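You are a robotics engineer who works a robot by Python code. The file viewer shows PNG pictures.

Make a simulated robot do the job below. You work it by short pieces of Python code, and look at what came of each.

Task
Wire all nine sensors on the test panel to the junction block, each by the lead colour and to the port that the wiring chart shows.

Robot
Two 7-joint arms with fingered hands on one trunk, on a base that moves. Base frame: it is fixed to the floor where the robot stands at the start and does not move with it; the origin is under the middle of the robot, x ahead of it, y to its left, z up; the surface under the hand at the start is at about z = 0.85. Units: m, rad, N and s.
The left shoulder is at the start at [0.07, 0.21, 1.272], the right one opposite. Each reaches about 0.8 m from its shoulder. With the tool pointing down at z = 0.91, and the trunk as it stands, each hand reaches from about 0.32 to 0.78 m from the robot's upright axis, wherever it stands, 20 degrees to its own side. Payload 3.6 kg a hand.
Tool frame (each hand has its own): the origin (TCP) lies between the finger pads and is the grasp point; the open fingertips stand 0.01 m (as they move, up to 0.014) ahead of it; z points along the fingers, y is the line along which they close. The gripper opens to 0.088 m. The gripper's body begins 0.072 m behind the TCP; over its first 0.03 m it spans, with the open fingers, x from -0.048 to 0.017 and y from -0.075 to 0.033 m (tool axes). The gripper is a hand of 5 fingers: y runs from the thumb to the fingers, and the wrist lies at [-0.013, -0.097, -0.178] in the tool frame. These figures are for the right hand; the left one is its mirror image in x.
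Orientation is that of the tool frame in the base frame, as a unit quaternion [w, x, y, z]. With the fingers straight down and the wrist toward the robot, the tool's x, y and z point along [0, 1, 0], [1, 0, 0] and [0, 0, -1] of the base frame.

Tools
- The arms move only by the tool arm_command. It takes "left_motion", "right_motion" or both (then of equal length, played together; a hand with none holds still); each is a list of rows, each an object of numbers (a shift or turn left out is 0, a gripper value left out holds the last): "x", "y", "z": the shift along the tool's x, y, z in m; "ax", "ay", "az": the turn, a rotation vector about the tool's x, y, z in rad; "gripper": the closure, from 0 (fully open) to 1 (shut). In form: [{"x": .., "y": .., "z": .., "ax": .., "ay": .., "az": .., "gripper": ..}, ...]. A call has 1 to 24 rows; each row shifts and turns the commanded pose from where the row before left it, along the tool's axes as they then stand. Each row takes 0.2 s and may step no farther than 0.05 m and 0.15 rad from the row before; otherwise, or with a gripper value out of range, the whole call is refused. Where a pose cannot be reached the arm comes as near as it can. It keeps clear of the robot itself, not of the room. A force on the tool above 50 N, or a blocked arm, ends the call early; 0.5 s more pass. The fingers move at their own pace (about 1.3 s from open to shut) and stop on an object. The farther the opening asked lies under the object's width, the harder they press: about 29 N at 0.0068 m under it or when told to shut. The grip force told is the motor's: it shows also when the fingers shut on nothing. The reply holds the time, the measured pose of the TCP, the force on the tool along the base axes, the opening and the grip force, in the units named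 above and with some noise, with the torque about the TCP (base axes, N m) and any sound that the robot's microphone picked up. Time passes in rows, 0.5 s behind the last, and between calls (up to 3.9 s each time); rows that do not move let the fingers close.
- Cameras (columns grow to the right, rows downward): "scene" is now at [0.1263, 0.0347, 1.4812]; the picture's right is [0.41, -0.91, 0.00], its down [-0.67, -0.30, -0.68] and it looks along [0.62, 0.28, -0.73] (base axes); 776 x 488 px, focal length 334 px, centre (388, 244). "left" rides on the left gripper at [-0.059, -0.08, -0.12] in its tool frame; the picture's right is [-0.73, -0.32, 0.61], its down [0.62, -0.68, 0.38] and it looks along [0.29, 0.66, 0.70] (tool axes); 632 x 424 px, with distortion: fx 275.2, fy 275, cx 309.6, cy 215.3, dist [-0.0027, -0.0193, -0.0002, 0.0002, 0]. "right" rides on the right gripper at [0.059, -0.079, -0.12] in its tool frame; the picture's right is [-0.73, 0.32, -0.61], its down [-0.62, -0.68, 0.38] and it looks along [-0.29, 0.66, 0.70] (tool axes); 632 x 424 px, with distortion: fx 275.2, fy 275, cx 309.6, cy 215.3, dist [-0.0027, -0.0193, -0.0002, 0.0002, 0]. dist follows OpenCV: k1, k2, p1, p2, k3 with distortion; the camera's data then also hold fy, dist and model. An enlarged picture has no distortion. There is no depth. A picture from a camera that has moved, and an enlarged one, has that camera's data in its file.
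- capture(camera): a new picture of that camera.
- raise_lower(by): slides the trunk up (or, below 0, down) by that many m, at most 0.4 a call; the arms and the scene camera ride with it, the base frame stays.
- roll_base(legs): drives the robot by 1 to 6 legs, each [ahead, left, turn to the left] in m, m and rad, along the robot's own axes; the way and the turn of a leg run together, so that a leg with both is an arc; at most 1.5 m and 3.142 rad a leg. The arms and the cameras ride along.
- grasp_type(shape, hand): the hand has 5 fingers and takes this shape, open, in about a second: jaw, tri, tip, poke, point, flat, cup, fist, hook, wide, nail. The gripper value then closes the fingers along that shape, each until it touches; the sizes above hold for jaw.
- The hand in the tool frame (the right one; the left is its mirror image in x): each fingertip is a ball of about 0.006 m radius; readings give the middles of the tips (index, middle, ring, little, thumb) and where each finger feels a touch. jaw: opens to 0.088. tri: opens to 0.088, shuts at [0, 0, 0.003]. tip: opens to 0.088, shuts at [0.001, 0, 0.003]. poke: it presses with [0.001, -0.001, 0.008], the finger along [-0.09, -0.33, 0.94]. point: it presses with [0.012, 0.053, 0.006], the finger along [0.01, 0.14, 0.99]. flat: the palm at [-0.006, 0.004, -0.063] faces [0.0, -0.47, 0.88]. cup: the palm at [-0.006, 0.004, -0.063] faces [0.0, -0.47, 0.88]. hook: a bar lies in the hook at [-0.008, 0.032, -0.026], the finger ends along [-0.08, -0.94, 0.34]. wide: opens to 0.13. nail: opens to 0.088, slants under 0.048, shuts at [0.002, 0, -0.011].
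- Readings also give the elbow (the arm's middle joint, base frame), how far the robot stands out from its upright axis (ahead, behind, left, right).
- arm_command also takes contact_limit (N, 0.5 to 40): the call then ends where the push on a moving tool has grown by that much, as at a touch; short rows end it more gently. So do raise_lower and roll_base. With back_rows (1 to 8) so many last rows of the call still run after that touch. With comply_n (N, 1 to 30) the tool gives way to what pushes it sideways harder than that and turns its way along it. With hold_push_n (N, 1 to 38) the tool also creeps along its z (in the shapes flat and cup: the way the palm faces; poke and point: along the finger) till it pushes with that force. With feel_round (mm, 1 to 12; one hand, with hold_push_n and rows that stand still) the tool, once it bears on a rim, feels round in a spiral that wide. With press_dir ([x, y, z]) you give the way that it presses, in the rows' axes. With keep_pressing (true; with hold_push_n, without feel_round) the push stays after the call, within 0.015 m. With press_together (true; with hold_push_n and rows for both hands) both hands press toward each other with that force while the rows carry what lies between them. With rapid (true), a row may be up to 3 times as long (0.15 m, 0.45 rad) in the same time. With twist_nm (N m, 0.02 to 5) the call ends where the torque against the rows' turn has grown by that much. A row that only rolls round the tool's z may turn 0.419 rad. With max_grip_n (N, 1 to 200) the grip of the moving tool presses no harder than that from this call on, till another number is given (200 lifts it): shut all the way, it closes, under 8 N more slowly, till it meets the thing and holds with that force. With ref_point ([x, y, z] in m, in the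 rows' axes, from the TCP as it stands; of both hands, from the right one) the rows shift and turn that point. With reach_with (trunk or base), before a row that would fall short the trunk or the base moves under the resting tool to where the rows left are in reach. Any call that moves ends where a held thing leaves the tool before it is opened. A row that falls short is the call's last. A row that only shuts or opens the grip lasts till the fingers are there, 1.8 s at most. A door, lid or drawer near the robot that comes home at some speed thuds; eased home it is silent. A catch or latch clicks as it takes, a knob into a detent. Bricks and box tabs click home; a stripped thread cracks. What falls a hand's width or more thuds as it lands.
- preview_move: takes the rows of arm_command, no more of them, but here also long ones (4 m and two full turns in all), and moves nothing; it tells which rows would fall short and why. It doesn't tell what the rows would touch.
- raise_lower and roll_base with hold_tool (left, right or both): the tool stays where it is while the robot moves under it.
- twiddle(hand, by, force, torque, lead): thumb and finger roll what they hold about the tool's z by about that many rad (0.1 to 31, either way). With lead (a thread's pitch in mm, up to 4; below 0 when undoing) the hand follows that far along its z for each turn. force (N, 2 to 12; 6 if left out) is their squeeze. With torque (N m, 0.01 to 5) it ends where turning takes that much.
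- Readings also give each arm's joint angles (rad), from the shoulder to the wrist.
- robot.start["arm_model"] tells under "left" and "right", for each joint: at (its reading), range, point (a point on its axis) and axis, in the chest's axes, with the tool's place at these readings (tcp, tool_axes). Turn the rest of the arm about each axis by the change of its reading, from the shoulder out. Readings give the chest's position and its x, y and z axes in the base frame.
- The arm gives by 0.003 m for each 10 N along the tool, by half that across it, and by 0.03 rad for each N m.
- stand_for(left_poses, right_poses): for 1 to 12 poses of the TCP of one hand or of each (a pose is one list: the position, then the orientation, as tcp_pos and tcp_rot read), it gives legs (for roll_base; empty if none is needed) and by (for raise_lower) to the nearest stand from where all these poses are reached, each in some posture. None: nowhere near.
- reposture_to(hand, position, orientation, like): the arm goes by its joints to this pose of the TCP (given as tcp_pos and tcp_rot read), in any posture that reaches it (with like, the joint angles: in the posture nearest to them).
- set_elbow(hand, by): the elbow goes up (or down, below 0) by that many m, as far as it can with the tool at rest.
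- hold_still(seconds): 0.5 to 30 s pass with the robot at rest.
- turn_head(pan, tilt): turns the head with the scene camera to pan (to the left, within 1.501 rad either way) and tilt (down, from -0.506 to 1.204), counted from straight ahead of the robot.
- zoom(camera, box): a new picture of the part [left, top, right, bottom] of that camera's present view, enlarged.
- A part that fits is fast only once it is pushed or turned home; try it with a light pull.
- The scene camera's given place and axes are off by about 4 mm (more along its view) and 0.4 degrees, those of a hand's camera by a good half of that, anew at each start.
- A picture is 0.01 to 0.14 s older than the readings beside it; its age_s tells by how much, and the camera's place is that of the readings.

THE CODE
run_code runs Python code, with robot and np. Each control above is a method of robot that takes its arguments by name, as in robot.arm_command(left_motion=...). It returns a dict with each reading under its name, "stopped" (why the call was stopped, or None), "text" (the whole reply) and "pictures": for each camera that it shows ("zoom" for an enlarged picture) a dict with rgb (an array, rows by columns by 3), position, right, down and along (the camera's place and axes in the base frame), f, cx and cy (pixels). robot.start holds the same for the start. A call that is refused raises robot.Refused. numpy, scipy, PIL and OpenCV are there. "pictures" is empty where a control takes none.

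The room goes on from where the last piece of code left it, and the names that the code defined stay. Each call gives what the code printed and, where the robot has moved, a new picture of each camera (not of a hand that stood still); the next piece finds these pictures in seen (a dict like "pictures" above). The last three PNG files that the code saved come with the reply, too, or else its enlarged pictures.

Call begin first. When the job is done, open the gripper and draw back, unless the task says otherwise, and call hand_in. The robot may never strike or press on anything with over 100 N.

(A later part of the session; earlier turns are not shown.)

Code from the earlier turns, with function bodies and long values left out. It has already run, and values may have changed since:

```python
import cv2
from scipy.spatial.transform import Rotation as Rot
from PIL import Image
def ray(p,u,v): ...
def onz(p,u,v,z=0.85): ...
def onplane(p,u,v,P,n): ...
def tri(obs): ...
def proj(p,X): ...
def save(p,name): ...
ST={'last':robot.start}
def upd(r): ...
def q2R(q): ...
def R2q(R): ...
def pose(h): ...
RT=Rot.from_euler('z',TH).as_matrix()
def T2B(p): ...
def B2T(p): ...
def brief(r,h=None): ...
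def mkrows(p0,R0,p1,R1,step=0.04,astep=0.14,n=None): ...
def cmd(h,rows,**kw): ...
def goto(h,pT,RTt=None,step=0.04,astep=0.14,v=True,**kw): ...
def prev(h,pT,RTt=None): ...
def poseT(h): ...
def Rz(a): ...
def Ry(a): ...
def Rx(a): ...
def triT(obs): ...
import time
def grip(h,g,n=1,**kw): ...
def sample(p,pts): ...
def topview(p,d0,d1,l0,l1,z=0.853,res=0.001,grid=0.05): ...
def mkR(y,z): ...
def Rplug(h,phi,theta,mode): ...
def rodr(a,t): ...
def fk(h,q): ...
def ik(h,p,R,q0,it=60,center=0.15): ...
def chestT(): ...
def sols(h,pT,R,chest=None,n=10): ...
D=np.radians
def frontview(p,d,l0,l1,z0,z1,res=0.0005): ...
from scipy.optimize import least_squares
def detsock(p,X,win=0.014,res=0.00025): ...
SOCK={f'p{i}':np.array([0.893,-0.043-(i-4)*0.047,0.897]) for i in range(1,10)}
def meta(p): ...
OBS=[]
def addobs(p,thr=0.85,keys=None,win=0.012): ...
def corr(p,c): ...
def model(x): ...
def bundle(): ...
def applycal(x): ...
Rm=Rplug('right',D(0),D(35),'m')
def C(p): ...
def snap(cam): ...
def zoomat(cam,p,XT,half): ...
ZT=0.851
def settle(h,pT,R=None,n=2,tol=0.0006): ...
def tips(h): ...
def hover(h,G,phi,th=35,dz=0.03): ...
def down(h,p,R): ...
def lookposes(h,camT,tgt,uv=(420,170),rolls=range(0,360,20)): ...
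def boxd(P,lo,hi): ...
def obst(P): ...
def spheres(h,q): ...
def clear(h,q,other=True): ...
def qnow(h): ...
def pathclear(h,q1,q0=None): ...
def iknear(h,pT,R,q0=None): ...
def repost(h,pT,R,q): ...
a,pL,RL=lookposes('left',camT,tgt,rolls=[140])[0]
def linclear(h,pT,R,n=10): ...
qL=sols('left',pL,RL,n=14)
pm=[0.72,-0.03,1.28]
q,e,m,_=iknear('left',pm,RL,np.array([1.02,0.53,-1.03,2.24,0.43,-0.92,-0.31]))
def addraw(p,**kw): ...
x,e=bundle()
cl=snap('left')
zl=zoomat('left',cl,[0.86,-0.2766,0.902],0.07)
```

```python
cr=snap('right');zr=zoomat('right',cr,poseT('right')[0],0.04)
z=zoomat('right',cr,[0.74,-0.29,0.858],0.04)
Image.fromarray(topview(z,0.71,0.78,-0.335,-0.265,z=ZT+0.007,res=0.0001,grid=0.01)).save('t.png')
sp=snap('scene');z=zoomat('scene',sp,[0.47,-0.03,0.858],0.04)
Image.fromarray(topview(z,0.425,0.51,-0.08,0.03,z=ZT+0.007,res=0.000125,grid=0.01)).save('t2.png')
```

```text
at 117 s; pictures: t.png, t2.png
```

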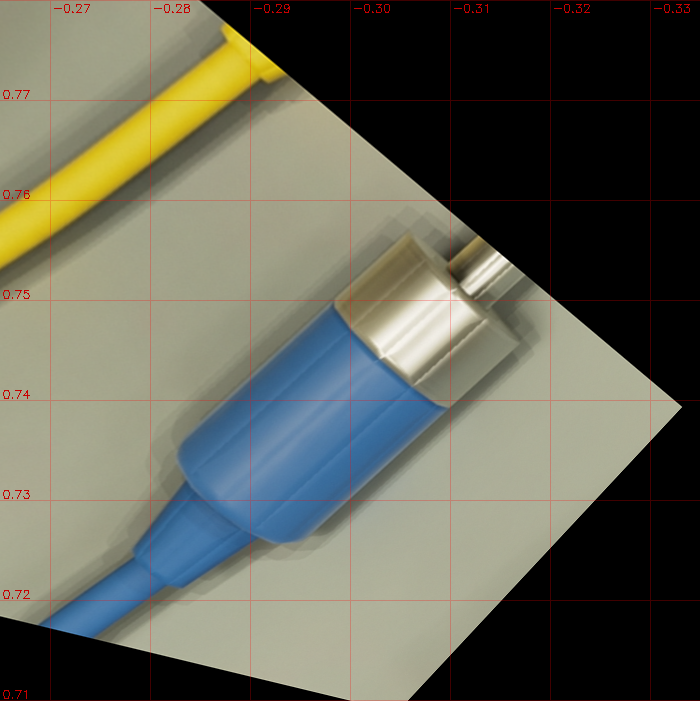

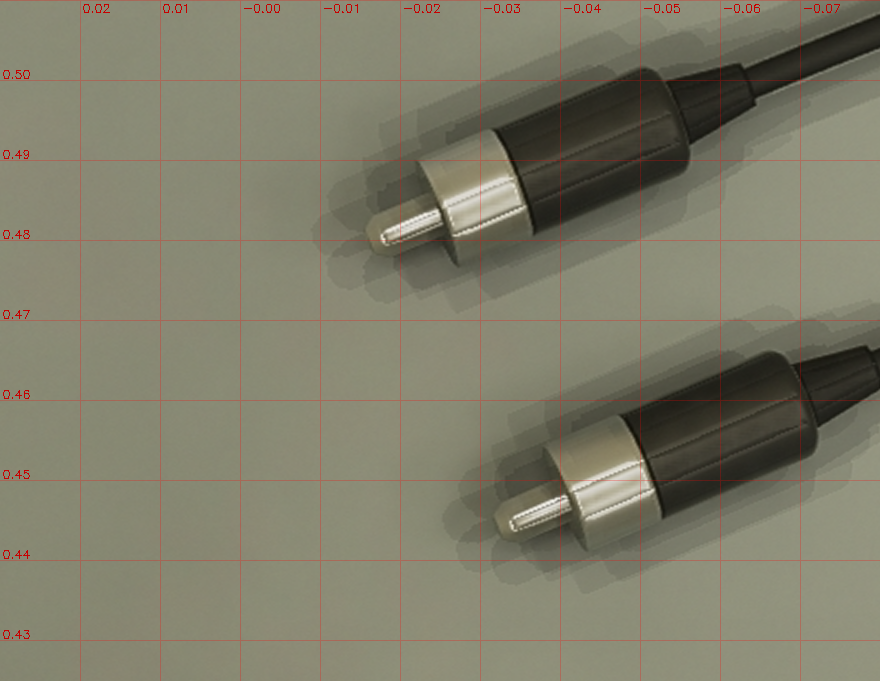

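```python
from scipy.ndimage import map_coordinates, gaussian_filter
PR=0.0068
SEG=[(0.0025,0.0025,0.0095,0.0025),(0.0095,PR,0.0400,PR),(0.0415,0.0040,0.0515,0.0027)]
def axis_of(yaw,pit): return np.array([np.cos(pit)*np.cos(yaw),np.cos(pit)*np.sin(yaw),np.sin(pit)])
def projT(p,X): return proj(p,np.asarray(X)@RT.T)
def contour(p,tip,a,parts=None):
    """3D points + 3D tangents of the outline; tip,a in table frame"""
    o=B2T(p['position']);w=o-tip;w=w-a*(w@a);dist=np.linalg.norm(w);w/=dist;n=np.cross(a,w);P=[];Tn=[];lab=[]
    for j,(s0,r0,s1,r1) in enumerate(SEG):
        for s in np.arange(s0+0.0005,s1,0.001):
            r=r0+(r1-r0)*(s-s0)/(s1-s0)
            for sg in (1,-1):
                c=r/dist;P.append(tip-a*s+r*(c*w+sg*np.sqrt(1-c*c)*n));Tn.append(a);lab.append((j,s,sg))
    behind=((o-tip)@a)<-0.04
    for j,(s,r,side) in enumerate([(0.0515,0.0027,0),(0.0405,PR-0.0002,-1),(0.0095,PR,1),(0.020,PR,1)]):
        for t in np.linspace(0,2*np.pi,24,endpoint=False):
            cw=np.cos(t)
            if j==0 and abs(np.sin(t))<0.0: continue
            if j==1 and (cw>0 or abs(np.sin(t))<0.65): continue
            if j>=2 and cw<0.1: continue
            if j==0 and cw<0 and abs(np.sin(t))<0.75: continue
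            P.append(tip-a*s+r*(cw*w+np.sin(t)*n));Tn.append(-np.sin(t)*w+cw*n);lab.append((3+j,s,0))
    v=(o-tip)/np.linalg.norm(o-tip);f=a-v*(a@v);f/=np.linalg.norm(f);n2=np.cross(v,f)
    for t in np.linspace(-1.4,1.4,9):
        P.append(tip-a*0.0025+0.0025*(np.cos(t)*f+np.sin(t)*n2));Tn.append(-np.sin(t)*f+np.cos(t)*n2);lab.append((7,0,0))
    return np.array(P),np.array(Tn),np.array(lab)
def draw(p,tip,a,extra=(),gain=1.0):
    im=np.ascontiguousarray(np.clip(255*(p['rgb']/255.)**(1/gain),0,255).astype(np.uint8))
    P,_,lab=contour(p,tip,a)
    for u,v in projT(p,P): cv2.circle(im,(int(round(u*4)),int(round(v*4))),4,(255,0,255),-1,cv2.LINE_AA,2)
    for X in extra:
        u,v=projT(p,X);cv2.drawMarker(im,(int(round(u)),int(round(v))),(0,255,0),cv2.MARKER_CROSS,12,1)
    return im
def edgefit(pics,tip,a,wins=(0.003,0.002,0.001,0.0007),prior=None,sel=None):
    yaw=np.arctan2(a[1],a[0]);pit=np.arcsin(a[2]);x=np.r_[tip-a*0.04,yaw,pit];x0=x.copy()
    def un(x): a=axis_of(x[3],x[4]);return x[:3]+a*0.04,a
    ims=[gaussian_filter(np.sqrt(p['rgb'].astype(np.float32)+8),(1.3,1.3,0)) for p in pics]
    for win in wins:
        data=[]
        for ip,(p,im) in enumerate(zip(pics,ims)):
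            P,Tn,lab=contour(p,*un(x));uv=projT(p,P);t=projT(p,P+Tn*0.0005)-uv;t/=np.linalg.norm(t,axis=1)[:,None]+1e-9;nn=np.c_[-t[:,1],t[:,0]]
            ok=sel[ip](lab) if sel else np.ones(len(P),bool)
            sc=p['f']/np.linalg.norm(B2T(p['position'])-x[:3]);ks=np.arange(-int(win*sc)-1,int(win*sc)+2)
            Q=uv[:,None]+nn[:,None]*ks[None,:,None]
            val=np.mean([np.stack([map_coordinates(im[...,c],[Q[...,1]+o*t[:,None,1],Q[...,0]+o*t[:,None,0]],order=1,mode='nearest') for c in range(3)],-1) for o in (-2,0,2)],0)
            g=np.linalg.norm(np.gradient(val,axis=1),axis=2);gw=g*np.exp(-0.5*(ks/(win*sc*0.8))**2)
            k=gw.argmax(1);gm=g[np.arange(len(k)),k];ok=ok&(gm>0.12)&(k>0)&(k<len(ks)-1)
            data.append((p,ok,uv+nn*ks[k][:,None],nn,sc,np.minimum(gm,0.6)/0.6,lab))
        def res(x):
            out=[]
            for p,ok,q,nn,sc,w,lab in data:
                P,_,_=contour(p,*un(x));out.append((((projT(p,P)-q)*nn).sum(1)/sc*w/(win*0.15))[ok])
            out.append((x-x0)/[0.003,0.003,0.003,0.15,0.15])
            if prior: out.append(prior(*un(x)))
            return np.concatenate(out)
        o=least_squares(res,x,loss='cauchy',x_scale=[0.001]*3+[0.03]*2,max_nfev=12);x=o.x
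    rr=res(x);q=float((np.abs(rr)<2).mean())
    return (*un(x),len(rr),q)
pT,Rh=poseT('right')
a0=np.array([1.,0,0]);G=pT+Rh@np.array([0,0.0025,0.0025]);tip0=G+a0*0.030
selO=lambda l:((l[:,0]==1)&(l[:,1]>0.034))|(l[:,0]==2)|(l[:,0]==3)|(l[:,0]==4)
selL=lambda l:selO(l)|(l[:,0]==7)
tip,a,n,q=edgefit([zr,zl],tip0,a0,sel=[selO,selL]);print(tip,a,n,q,tip-tip0)
Image.fromarray(np.vstack([np.hstack([draw(zr,tip0,a0,gain=1.4),draw(zl,tip0,a0,gain=1.4)]),np.hstack([draw(zr,tip,a,gain=1.4),draw(zl,tip,a,[SOCK['p9']],gain=1.4)])])).save('o.png')
```

```text
[ 0.866  -0.2753  0.8989] [ 0.999  -0.0419 -0.0129] 105 0.6285714285714286 [ 0.0001 -0.0018 -0.0029]
at 117 s; pictures: o.png
```

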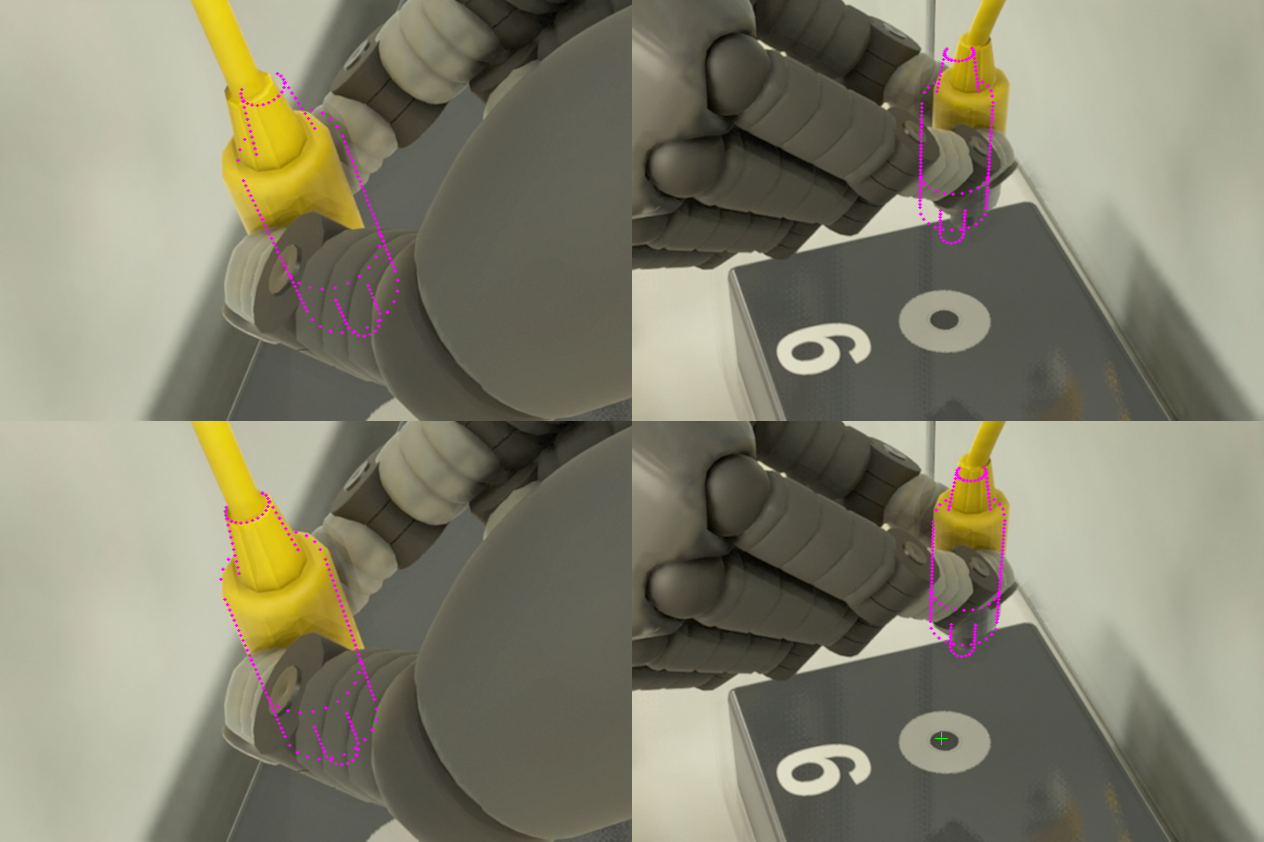

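```python
PR=0.007;ZT=0.850
SEG=[(0.0025,0.0025,0.0095,0.0025),(0.0095,PR,0.0400,PR),(0.0415,0.0040,0.0515,0.0027)]
tip,a,n,q=edgefit([zr,zl],tip,a,wins=(0.002,0.001,0.0007),sel=[selO,selL]);print(tip,a,n,q)
HELD={}
def sethold(h,tip,a):
    p,R=poseT(h);HELD[h]=(R.T@(tip-p),R.T@a);print('held',HELD[h])
def held(h):
    p,R=poseT(h);return p+R@HELD[h][0],R@HELD[h][1]
def posefor(h,tipT,aT=np.array([1.,0,0]),R=None):
    if R is None: R=poseT(h)[1]
    a=R@HELD[h][1];v=np.cross(a,aT);s=np.linalg.norm(v)
    if s>1e-6: R=Rot.from_rotvec(v/s*np.arctan2(s,a@aT)).as_matrix()@R
    return np.array(tipT)-R@HELD[h][0],R
sethold('right',tip,a)
p,R=posefor('right',SOCK['p9']-[0.008,0,0])
r=goto('right',p,R,step=0.005,contact_limit=4);print(settle('right',p,R))
upd(robot.hold_still(seconds=0.5))
def look(h,target=None,fit=True,half=0.04,name='o.png',wins=(0.002,0.001,0.0007)):
    h2='left' if h=='right' else 'right';tip0,a0=held(h)
    zo=zoomat(h,snap(h),tip0-a0*0.03,0.035);zx=zoomat(h2,snap(h2),tip0-a0*0.02,half)
    tip,a=tip0,a0
    if fit:
        tip,a,n,q=edgefit([zo,zx],tip0,a0,wins=wins,sel=[selO,selL]);print('fit',tip,a,n,round(q,2),'moved',tip-tip0)
    ex=[] if target is None else [SOCK[target]]
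    if target: print('tip-socket',tip-SOCK[target])
    Image.fromarray(np.hstack([draw(zo,tip,a,ex,gain=1.5),draw(zx,tip,a,ex,gain=1.5)])).save(name)
    return tip,a,zo,zx
tip,a,zo,zx=look('right','p9')
```

```text
[ 0.866  -0.2741  0.8985] [ 0.9996 -0.0184 -0.0201] 105 0.6571428571428571
held (array([-0.0227,  0.002 ,  0.0225]), array([-0.8081, -0.0147,  0.5889]))
t=118.1 stop=None
 right T=[ 0.8569 -0.2779  0.9083] F=[ 0.2  0.6 -1. ] w=0.0105 g=25.5 q=[1.592, 0.707, -2.463, 1.124, 0.353, 0.525, 0.346]
  right_touch: [[0.0008, 0.0094, 0.0021], None, None, None, [-0.0001, -0.0053, 0.0021]]
  right joints allow a turn about the tool's z of: [0.698, -2.793]
  err [0.002  0.001  0.0012] 0.4
[-0.0021  0.0008  0.0017]
fit [ 0.8821 -0.2721  0.9039] [0.9917 0.1263 0.0225] 103 0.67 moved [-0.0025  0.0034  0.0002]
tip-socket [-0.0124  0.0044  0.0016]
at 120 s; pictures: scene, right, o.png
```

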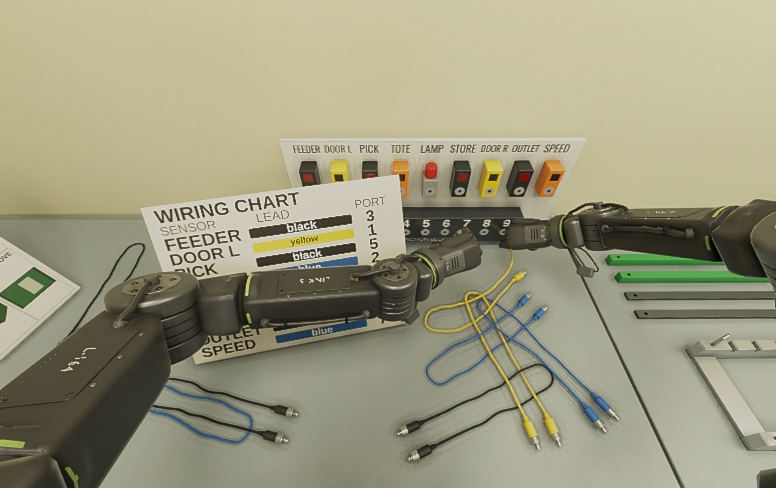

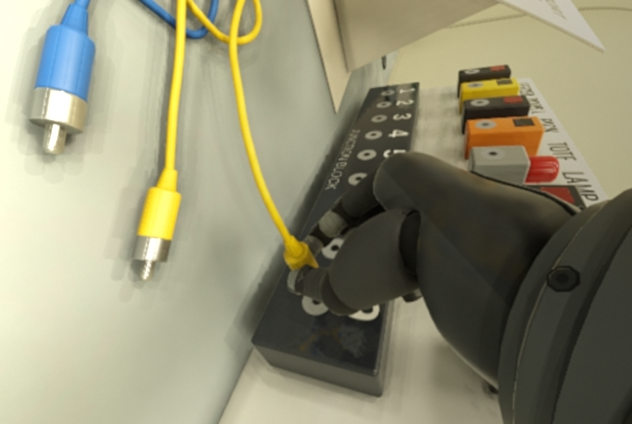

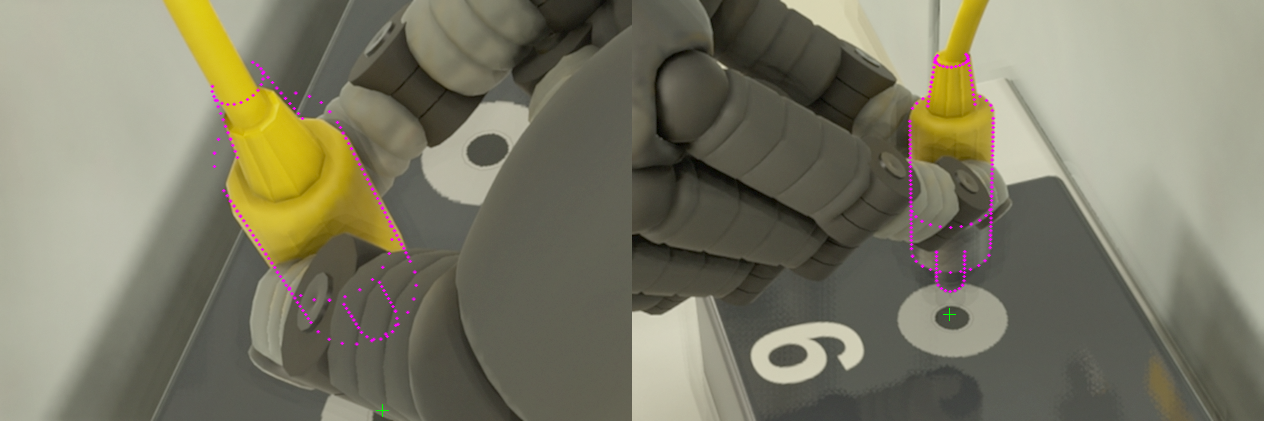

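```python
ims=[]
for i in range(3):
    r=upd(robot.hold_still(seconds=1.5));print(poseT('right')[0],r['right_tcp_rot'],r['right_fingertips'][0],r['right_fingertips'][4],r['right_mean force'],r['chest position'],r['right_joint angles'])
    ims.append(robot.zoom(camera='right',box=[250,215,356,286])['pictures']['zoom']['rgb'][:,100:520])
Image.fromarray(np.hstack(ims)).save('o.png')
```

```text
[ 0.8531 -0.2782  0.9085] [0.305, -0.146, 0.94, 0.051] [0.0006, 0.0106, 0.0019] [0.0015, -0.0076, 0.003] [0.07, 0.02, 0.02] [0.2174, 0.0637, 1.2649] [1.587, 0.728, -2.429, 1.134, 0.302, 0.531, 0.374]
[ 0.8531 -0.2782  0.9085] [0.305, -0.146, 0.94, 0.051] [0.0006, 0.0106, 0.0019] [0.0015, -0.0076, 0.003] [-0.02, 0.17, -0.16] [0.2174, 0.0637, 1.2649] [1.587, 0.728, -2.429, 1.134, 0.3, 0.531, 0.374]
[ 0.8531 -0.2782  0.9085] [0.305, -0.146, 0.94, 0.051] [0.0006, 0.0106, 0.0019] [0.0015, -0.0076, 0.003] [0.12, 0.11, -0.17] [0.2174, 0.0637, 1.2649] [1.587, 0.728, -2.429, 1.134, 0.302, 0.531, 0.374]
at 125 s; pictures: scene, o.png
```

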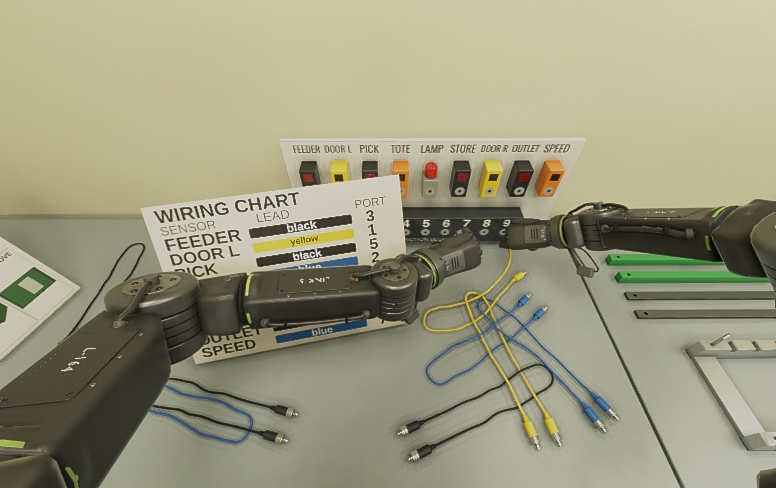

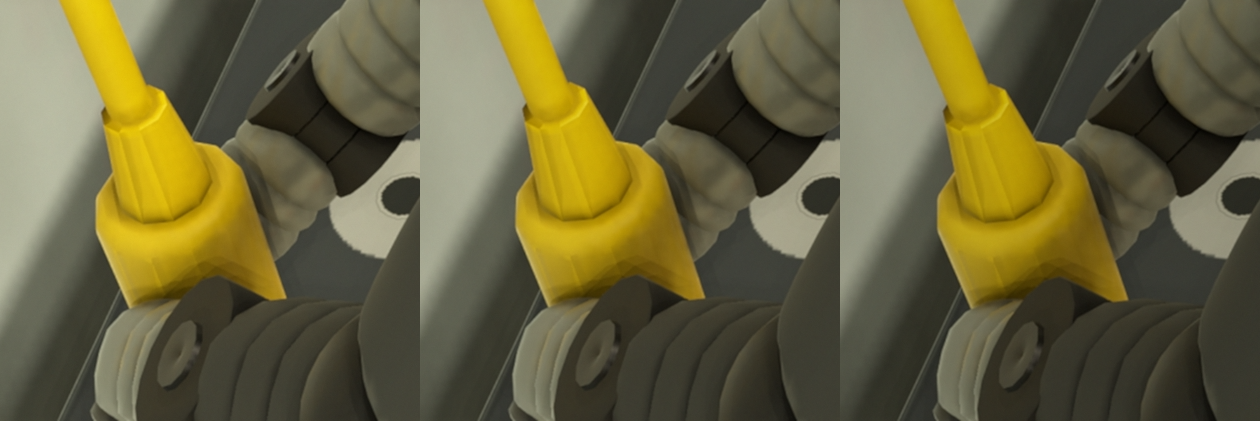

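```python
def multifit(h,zo,zx,tip0,a0):
    best=None
    p,R=poseT(h);G=tip0-a0*0.031
    for dy in (-0.12,0,0.12):
        for dp in (0,):
            for ds in (-0.002,0.002):
                a1=axis_of(np.arctan2(a0[1],a0[0])+dy,np.arcsin(a0[2])+dp)
                t,a,n,q=edgefit([zo,zx],G+a1*(0.031+ds),a1,wins=(0.002,0.001,0.0007),sel=[selO,selL])
                if best is None or n*q>best[2]*best[3]: best=(t,a,n,q)
    return best
t0=time.time()
tip,a,n,q=multifit('right',zo,zx,tip,a);print(tip,a,n,q,time.time()-t0,tip-SOCK['p9'])
Image.fromarray(np.hstack([draw(zo,tip,a,[SOCK['p9']],gain=1.5),draw(zx,tip,a,[SOCK['p9']],gain=1.5)])).save('o.png')
```

```text
[ 0.8816 -0.2717  0.9041] [0.9904 0.1352 0.0302] 105 0.7714285714285715 6.582486391067505 [-0.0128  0.0048  0.0018]
at 125 s; pictures: o.png
```

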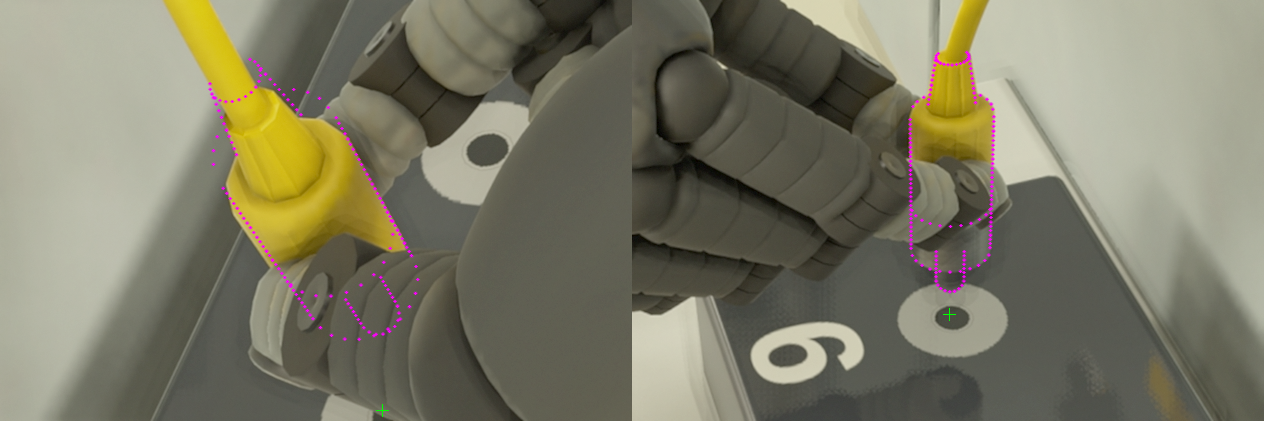

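```python
def sockerr(p,keys,win=0.006):
    out={}
    for k in keys:
        X=SOCK[k];XB=T2B(X);dist=(XB-p['position'])@p['along']
        if dist<0.03: continue
        u,v=proj(p,XB);H,W=p['rgb'].shape[:2]
        if not(8<u<W-8 and 8<v<H-8): continue
        uv,s=detsock(p,X,win)
        if s>0.75:
            o,d=ray(p,*uv);v=XB-o;out[k]=(B2T(o+d*(v@d)-XB)*1000).round(1),round(s,2)
    return out
print(sockerr(zo,['p8','p9']),sockerr(zx,['p9']))
cr=snap('right');cl=snap('left');print(sockerr(cr,SOCK));print(sockerr(cl,SOCK))
p,R=poseT('right');print(R.T@(B2T(cr['position'])-p),R.T@(B2T(zo['position'])-p), R.T@B2T(cr['along']))
print(meta(zo));print(meta(zr))
t,a,n,q=edgefit([zo],tip+[0.003,0,0],a,wins=(0.002,0.001,0.0007),sel=[selO]);print(t,a,n,q)
Image.fromarray(np.hstack([draw(zo,t,a,[SOCK['p9'],SOCK['p8']],gain=1.5),draw(zx,t,a,[SOCK['p9']],gain=1.5)])).save('o.png')
```

```text
{} {'p9': (array([ 0.3,  0.5, -0.4]), 0.88)}
{'p3': (array([ 1. , -0.2,  1.4]), 0.87), 'p4': (array([ 0.9, -0.2,  1.4]), 0.91), 'p5': (array([ 1. , -0.2,  1.3]), 0.94), 'DOOR L': (array([ 1.4, -0.6,  1.1]), 0.82), 'PICK': (array([ 1.2, -0.6,  1. ]), 0.87), 'TOTE': (array([ 1.2, -0.7,  0.9]), 0.92), 'LAMP': (array([ 1.1, -0.9,  0.9]), 0.96)}
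{'p5': (array([-0.1, -0.5, -0. ]), 0.96), 'p6': (array([-0.1, -0.4,  0. ]), 0.96), 'p7': (array([-0.2, -0.4,  0. ]), 0.97), 'p8': (array([-0.2, -0.2, -0. ]), 0.98), 'p9': (array([-0.1, -0.1, -0.2]), 0.95), 'STORE': (array([-0.1, -0.3,  0.1]), 0.97), 'DOOR R': (array([-0.2, -0.3, -0.1]), 0.98), 'SPEED': (array([-0. , -0.1, -0.4]), 0.95)}
[ 0.0593 -0.0811 -0.1174] [ 0.0592 -0.0811 -0.1174] [-0.29    0.6536  0.699 ]
{'position': array([ 0.8105, -0.1359,  0.9681]), 'right': array([0.1342, 0.3691, 0.9197]), 'down': array([ 0.9002, -0.4335,  0.0426]), 'along': array([ 0.4144,  0.8221, -0.3904]), 'f': 1405.8, 'cx': 357.9, 'cy': -17.7, 'age_s': 0.025, 'cam': 'right', 'raw': {'position': array([ 0.8092, -0.135 ,  0.9684]), 'right': array([0.1252, 0.3711, 0.9202]), 'down': array([ 0.9029, -0.4271,  0.0495]), 'along': array([ 0.4113,  0.8246, -0.3885]), 'f': 1405.8, 'cx': 357.9, 'cy': -17.7, 'age_s': 0.025, 'cam': 'right'}, 'corrected': True}
{'position': array([ 0.7901, -0.1367,  0.9679]), 'right': array([0.1556, 0.3786, 0.9124]), 'down': array([ 0.89  , -0.4545,  0.0368]), 'along': array([ 0.4286,  0.8063, -0.4076]), 'f': 1203.7, 'cx': 336.8, 'cy': 6.4, 'age_s': 0.034, 'cam': 'right', 'raw': {'position': array([ 0.7888, -0.1358,  0.9682]), 'right': array([0.1466, 0.3808, 0.9129]), 'down': array([ 0.8929, -0.448 ,  0.0435]), 'along': array([ 0.4256,  0.8088, -0.4057]), 'f': 1203.7, 'cx': 336.8, 'cy': 6.4, 'age_s': 0.034, 'cam': 'right'}, 'corrected': True}
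[ 0.88   -0.2766  0.908 ] [0.9897 0.142  0.0176] 59 0.9152542372881356
at 125 s; pictures: o.png
```

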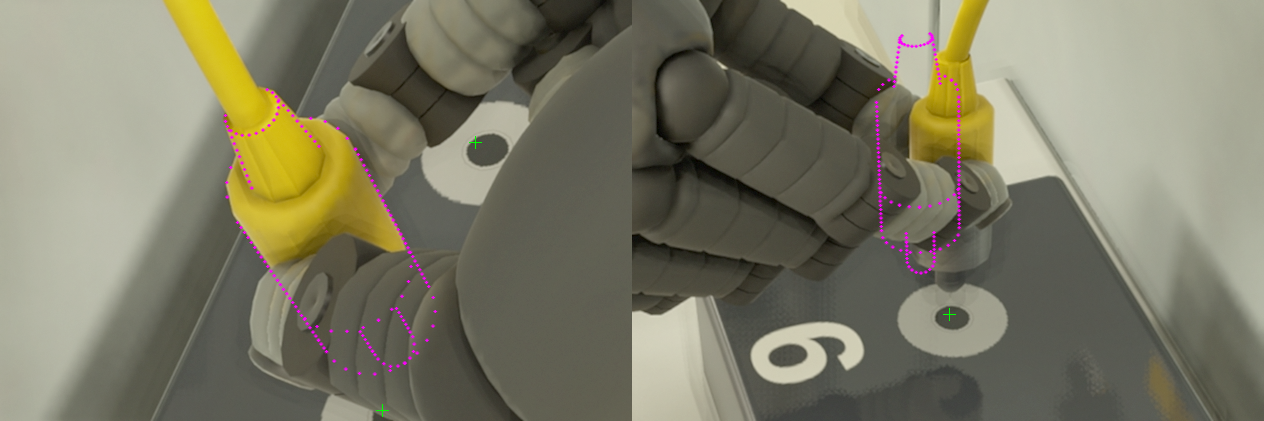

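```python
def shiftcam(p,c,o0):
    Rr=Rot.from_rotvec(c[3:]).as_matrix()
    return {**p,'position':p['position']+c[:3],'right':Rr@p['right'],'down':Rr@p['down'],'along':Rr@p['along']}
def socks_in(p,keys=None,win=0.005,thr=0.8):
    out=[]
    for k in (keys or SOCK):
        if k in DONE: continue
        X=SOCK[k];XB=T2B(X);dist=(XB-p['position'])@p['along']
        if dist<0.03 or dist/np.linalg.norm(XB-p['position'])<0.55: continue
        u,v=proj(p,XB);H,W=p['rgb'].shape[:2]
        if not(8<u<W-8 and 8<v<H-8): continue
        uv,s=detsock(p,X,win)
        if s>thr: out.append((k,ray(p,*uv)[1]))
    return out
DONE=set()
def register(pics,v=True):
    """pics: pictures of one camera from one place; returns the correction"""
    ob=[]
    for p in pics: ob+=socks_in(p)
    o=pics[0]['position']
    def res(c):
        Rr=Rot.from_rotvec(c[3:]).as_matrix();out=[c[:3]/0.0012,c[3:]/0.004]
        for k,d in ob:
            d=Rr@d;w=T2B(SOCK[k])-o-c[:3];dist=w@d;out.append((w-dist*d)/(0.0002+0.001*dist))
        return np.concatenate(out)
    c=least_squares(res,np.zeros(6),loss='soft_l1',x_scale=0.001).x
    if v: print(' reg',pics[0]['cam'],[k for k,_ in ob],(B2T(c[:3])*1000).round(1),np.degrees(c[3:]).round(2))
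    return c
def look(h,target=None,half=0.04,name='o.png',multi=False):
    h2='left' if h=='right' else 'right';tip0,a0=held(h)
    co=snap(h);zo=zoomat(h,co,tip0-a0*0.03,0.035);cx=snap(h2);zx=zoomat(h2,cx,tip0-a0*0.015,half)
    c=register([co,zo]);zo=shiftcam(zo,c,None)
    c2=register([cx,zx]);zx=shiftcam(zx,c2,None)
    if multi: tip,a,n,q=multifit(h,zo,zx,tip0,a0)
    else: tip,a,n,q=edgefit([zo,zx],tip0,a0,wins=(0.0025,0.0015,0.001,0.0007),sel=[selO,selL])
    print('fit',tip,'yaw,pitch',np.degrees([np.arctan2(a[1],a[0]),np.arcsin(a[2])]).round(1),n,round(q,2),'moved',((tip-tip0)*1000).round(1))
    ex=[] if target is None else [SOCK[target]]
    if target: print('tip-socket mm',((tip-SOCK[target])*1000).round(1))
    Image.fromarray(np.hstack([draw(zo,tip,a,ex,gain=1.5),draw(zx,tip,a,ex,gain=1.5)])).save(name)
    ST['zo'],ST['zx']=zo,zx
    return tip,a
sethold('right',np.array([0.8825,-0.2725,0.9035]),axis_of(0.135,0.02))
tip,a=look('right','p9',name='o0.png');sethold('right',tip,a)
p,R=posefor('right',SOCK['p9']-[0.008,0,0])
r=goto('right',p,R,step=0.003,astep=0.03)
upd(robot.hold_still(seconds=0.5));print(poseT('right')[0]-p,r['right_fingertips'][0],r['right_fingertips'][4])
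tip,a=look('right','p9')
```

```text
held (array([-0.0209,  0.005 ,  0.0214]), array([-0.8147,  0.1145,  0.5685]))
 reg right ['p3', 'p4', 'p5', 'DOOR L', 'PICK', 'TOTE', 'LAMP'] [-0.8 -0.1 -0.7] [-0.08 -0.08  0.08]
 reg left ['p5', 'p6', 'p7', 'p8', 'p9', 'STORE', 'DOOR R', 'SPEED', 'p9'] [-0.1  0.6 -0. ] [-0.05 -0.01 -0.03]
fit [ 0.8829 -0.2749  0.9021] yaw,pitch [1.1 0.2] 118 0.58 moved [ 0.4 -2.4 -1.4]
tip-socket mm [-11.5   1.5  -0.2]
held (array([-0.0204,  0.0026,  0.0228]), array([-0.8104, -0.0011,  0.5858]))
t=126.0 stop=None
 right T=[ 0.856  -0.2795  0.9081] F=[ 0.7 -0.2  0. ] w=0.0099 g=24.7 q=[1.553, 0.747, -2.353, 1.126, 0.192, 0.513, 0.454]
  right_touch: [[0.0009, 0.0082, 0.0018], None, None, None, [0.0018, -0.0052, 0.0017]]
  right joints allow a turn about the tool's z of: [0.698, -2.793]
  err [-0.0005 -0.0003 -0.0007] 0.2
[-0.0004 -0.0002 -0.0004] [0.0006, 0.0106, 0.0019] [0.0015, -0.0076, 0.003]
 reg right ['p3', 'p4', 'p5', 'p6', 'DOOR L', 'PICK', 'TOTE', 'LAMP'] [-0.3  0.  -1.6] [-0.15  0.05 -0.04]
 reg left ['p5', 'p6', 'p7', 'p8', 'p9', 'STORE', 'DOOR R', 'SPEED', 'p9'] [-0.   0.6 -0. ] [-0.05 -0.02 -0.03]
fit [ 0.8863 -0.2785  0.9025] yaw,pitch [-1.9  0.1] 122 0.68 moved [ 0.2 -1.9  0.5]
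tip-socket mm [-8.2 -2.   0.2]
at 127 s; pictures: scene, right, o0.png, o.png
```

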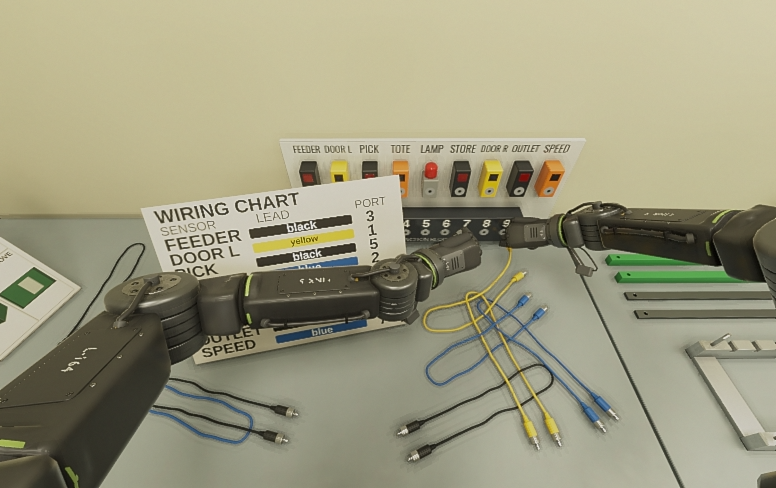

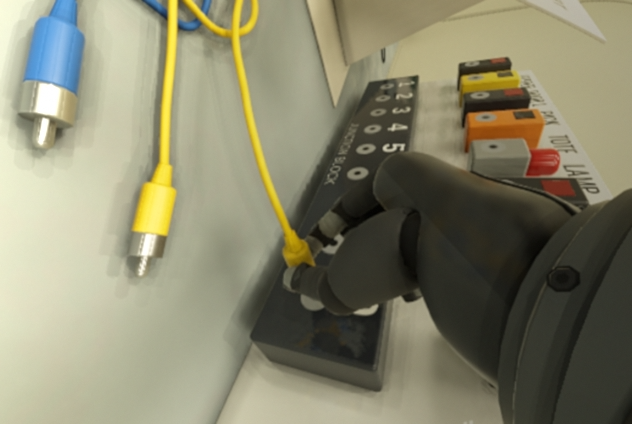

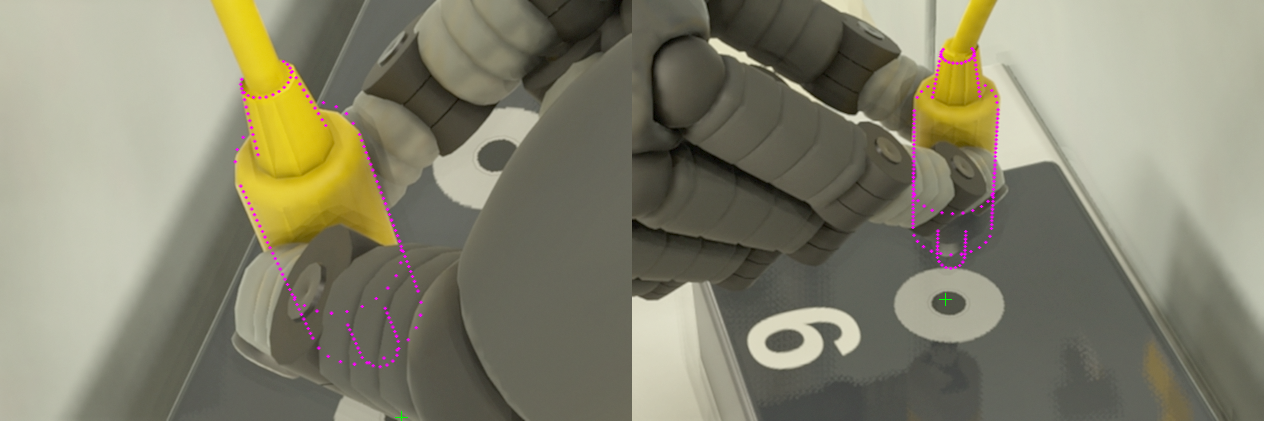

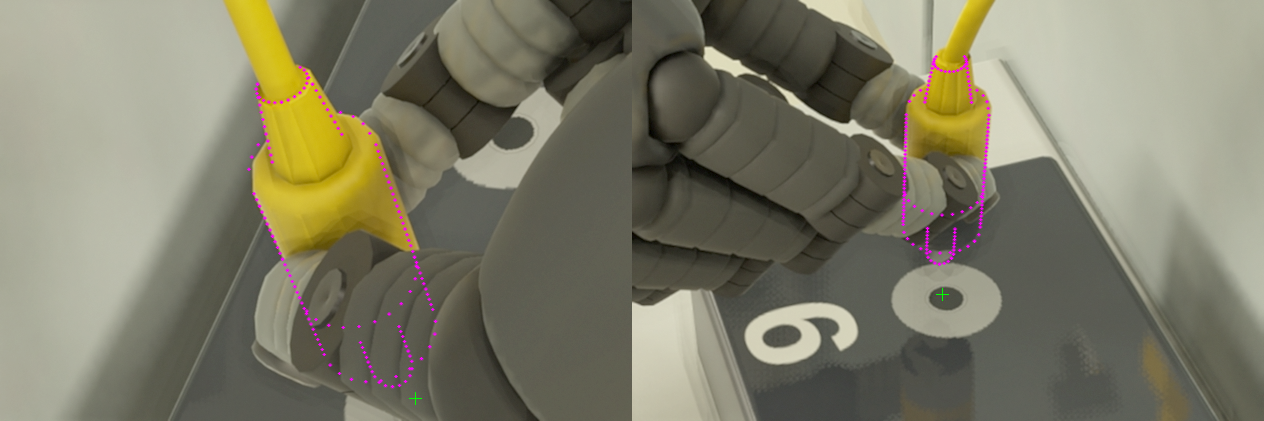

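```python
def rel(h,dT,step=0.002,v=True,**kw):
    p,R=poseT(h);return goto(h,p+np.array(dT),R,step=step,v=v,**kw)
sethold('right',tip,a)
r=rel('right',[0.004,0.0018,0],v=False)
upd(robot.hold_still(seconds=1.0));print((held('right')[0]-SOCK['p9'])*1000)
for i in range(8):
    r=rel('right',[0.002,0,0],v=False,contact_limit=8)
    print(((held('right')[0]-SOCK['p9'])*1000).round(1),B2T(r['right_force']).round(1),r['stopped'],[ (k,r[k]) for k in r if 'sound' in k or 'hear' in k])
    if r['stopped']: break
print(r['text'])
tip,a=look('right','p9')
```

```text
held (array([-0.0209,  0.0006,  0.0224]), array([-0.8105, -0.0369,  0.5846]))
[-3.0381  1.261  -0.4466]
[-1.6  1.7 -0.5] [ 0.5 -0.5 -0.5] None []
[ 0.2 -0.1  0.1] [ 1.2 -0.1 -0.5] None []
[ 2.2 -0.1 -1.2] [ 0.1  0.2 -0.4] None []
[ 2.5 -0.2 -1.4] [-0.2  0.8 -0.4] stopped in row 1 (right hand): the held thing left the tool; the commanded pose is now the measured one []
time_s: 132.1
left_tcp_pos: [0.7732, 0.0854, 1.0119]
left_tcp_rot: [0.051, 0.829, 0.148, 0.536]
left_force: [0.0, -0.7, -0.5]
left_wrist_torque: [0.0, -0.01, -0.01]
left_width: 0.0803
left_gripper_force: 0.0
left_shape: fist
left_fingertips: [[-0.0047, -0.0038, -0.0491], [0.0077, -0.0055, -0.0478], [0.0214, -0.0074, -0.0514], [0.0307, -0.008, -0.0563], [-0.017, 0.0162, -0.0159]]
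left_joint angles: [1.026, 0.297, -1.56, 1.696, -0.316, -0.585, 0.332]
left_elbow: [0.4491, 0.4185, 1.1112]
right_tcp_pos: [0.91, -0.018, 0.9068]
right_tcp_rot: [0.305, -0.138, 0.941, 0.049]
right_force: [-0.4, 0.7, -0.4]
right_wrist_torque: [0.02, -0.03, 0.02]
right_width: 0.0
right_gripper_force: 17.4
right_shape: tip
right_fingertips: [[0.0016, 0.0017, 0.0025], [-0.008, -0.0023, -0.0403], [-0.0206, -0.0058, -0.0468], [-0.0301, -0.0073, -0.0526], [0.0097, 0.005, 0.0004]]
right_joint angles: [1.494, 0.731, -2.26, 1.054, 0.082, 0.541, 0.531]
right_elbow: [0.6243, -0.2303, 1.232]
right joints allow a turn about the tool's z of: [2.094, -2.793]
trunk travel left (down, up): [-0.804, 0.136]
robot x, y, heading: [0.2131, 0.0663, 0.288]
stands out: [0.665, 0.267, 0.325, 0.475]
chest position: [0.2163, 0.0621, 1.2694]
chest axes: [[0.958, 0.2866, -0.0033], [-0.2866, 0.958, 0.0011], [0.0035, -0.0001, 1.0]]
head pan, tilt: [0.0, 0.852]
stopped in row 1 (right hand): the held thing left the tool; the commanded pose is now the measured one
 reg right ['p3', 'p4', 'p5', 'p6', 'p9', 'DOOR L', 'PICK', 'TOTE', 'LAMP', 'p9'] [-0.8  0.7 -1.1] [ 0.01 -0.03 -0.06]
 reg left ['p5', 'p6', 'p7', 'p8', 'p9', 'STORE', 'DOOR R', 'SPEED', 'p9'] [-0.1  0.6 -0. ] [-0.06 -0.   -0.03]
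fit [ 0.8966 -0.2751  0.9019] yaw,pitch [-1.2  2.5] 73 0.68 moved [-0.3  1.6  1. ]
tip-socket mm [ 2.2  1.4 -0.4]
at 132 s; pictures: scene, right, o.png
```

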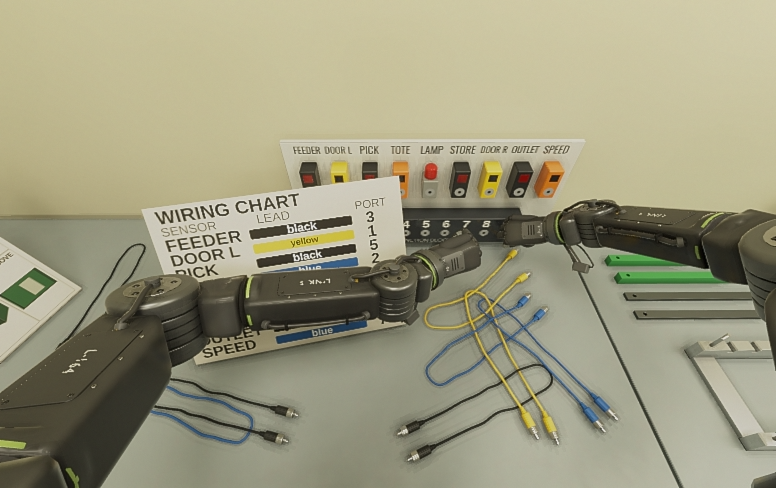

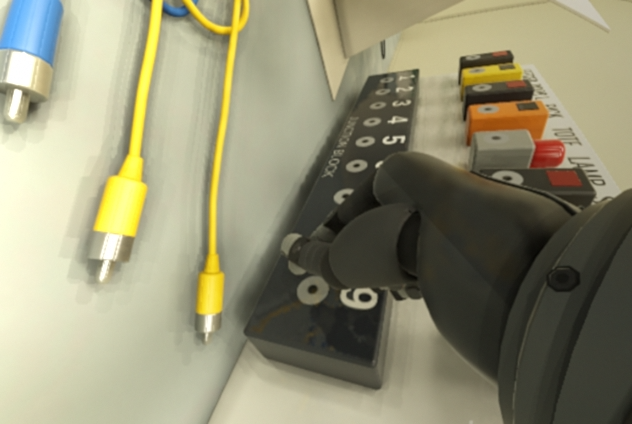

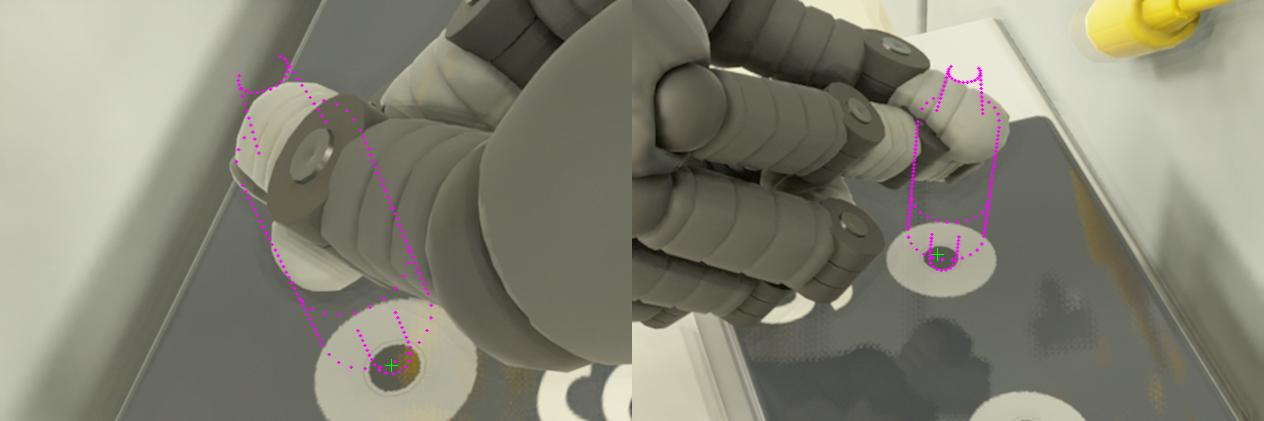

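```python
r=rel('right',[-0.05,0,0.02],step=0.02,v=False)
r=grip('right',0.68,3)
def findplug(cam,G,phi,name='t.png',half=0.04,c=None,show=True,wins=(0.004,0.0025,0.0015,0.001,0.0007),tries=None):
    """G: rough middle of the coloured body (d,l); returns grasp point and heading"""
    c=snap(cam) if c is None else c
    G3=np.array([G[0],G[1],ZT+PR]);z=zoomat(cam,c,G3,half)
    prior=lambda t,a:np.array([(t[2]-ZT-PR)/0.00005,(t[2]-a[2]*0.04-ZT-PR)/0.00005])
    best=None
    for dl,ds in (tries or ((0,0),(0.003,0),(-0.003,0),(0,0.004),(0,-0.004))):
        a=axis_of(D(phi),0);nrm=np.array([-a[1],a[0],0])
        t,a,n,q=edgefit([z],G3+a*(0.031+ds)+nrm*dl,a,wins=wins,prior=prior)
        if best is None or n*q>best[2]*best[3]: best=(t,a,n,q)
    t,a,n,q=best;g=t-a*0.030;ph=np.degrees(np.arctan2(a[1],a[0]))
    print('plug',g[:2].round(4),round(ph,1),n,round(q,2))
    if show: Image.fromarray(draw(z,t,a,gain=1.3)).save(name)
    return g[:2],ph
upd(robot.hold_still(seconds=0.5))
c=snap('right');Image.fromarray(topview(c,0.74,0.89,-0.36,-0.2,z=ZT+PR,res=0.00025,grid=0.01)).save('t0.png')
```

```text
at 135 s; pictures: scene, right, t0.png
```

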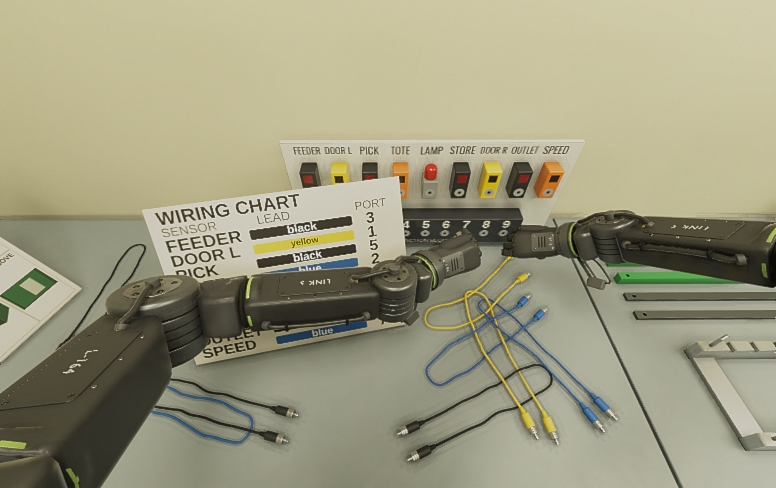

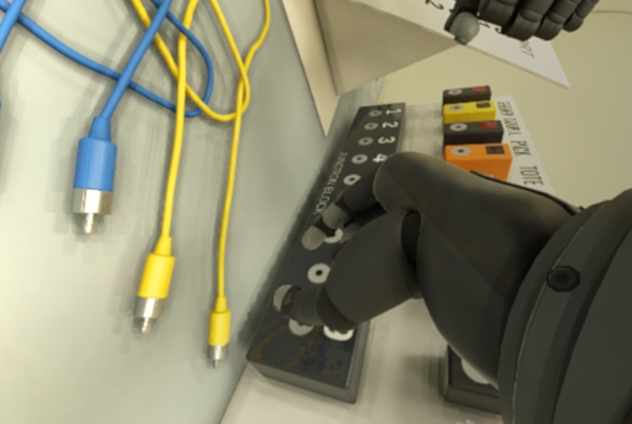

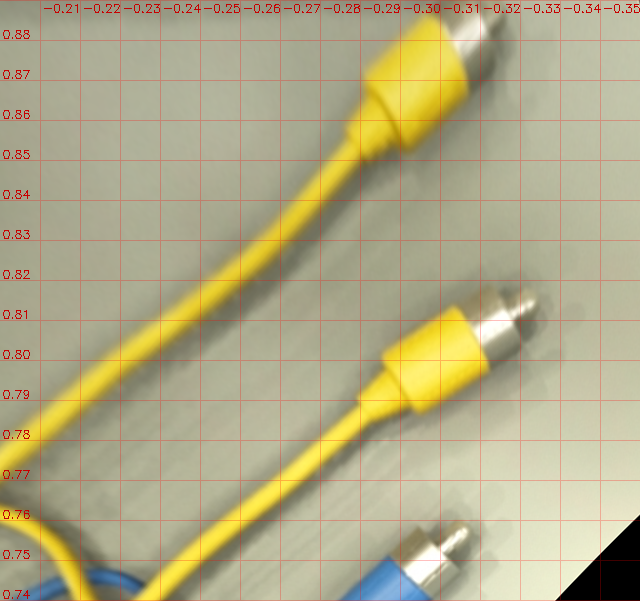

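```python
g,ph=findplug('right',[0.80,-0.309],-57,name='t0.png')
r=goto('right',[0.80,-0.29,0.93],Rplug('right',D(-30),D(35),'m'),v=False)
p,R=hover('right',g,ph)
upd(robot.hold_still(seconds=0.5))
g,ph=findplug('right',g,ph,name='t1.png')
print(qnow('right'),clear('right',qnow('right')))
```

```text
plug [ 0.799  -0.3097] -55.3 153 0.79
hover err [ 0.0012  0.0001 -0.0005]
plug [ 0.7987 -0.3092] -56.6 150 0.86
[ 1.443  0.929 -2.136  1.698  0.183 -0.7    0.922] (0.055, 'block')
at 140 s; pictures: scene, right, t0.png, t1.png
```

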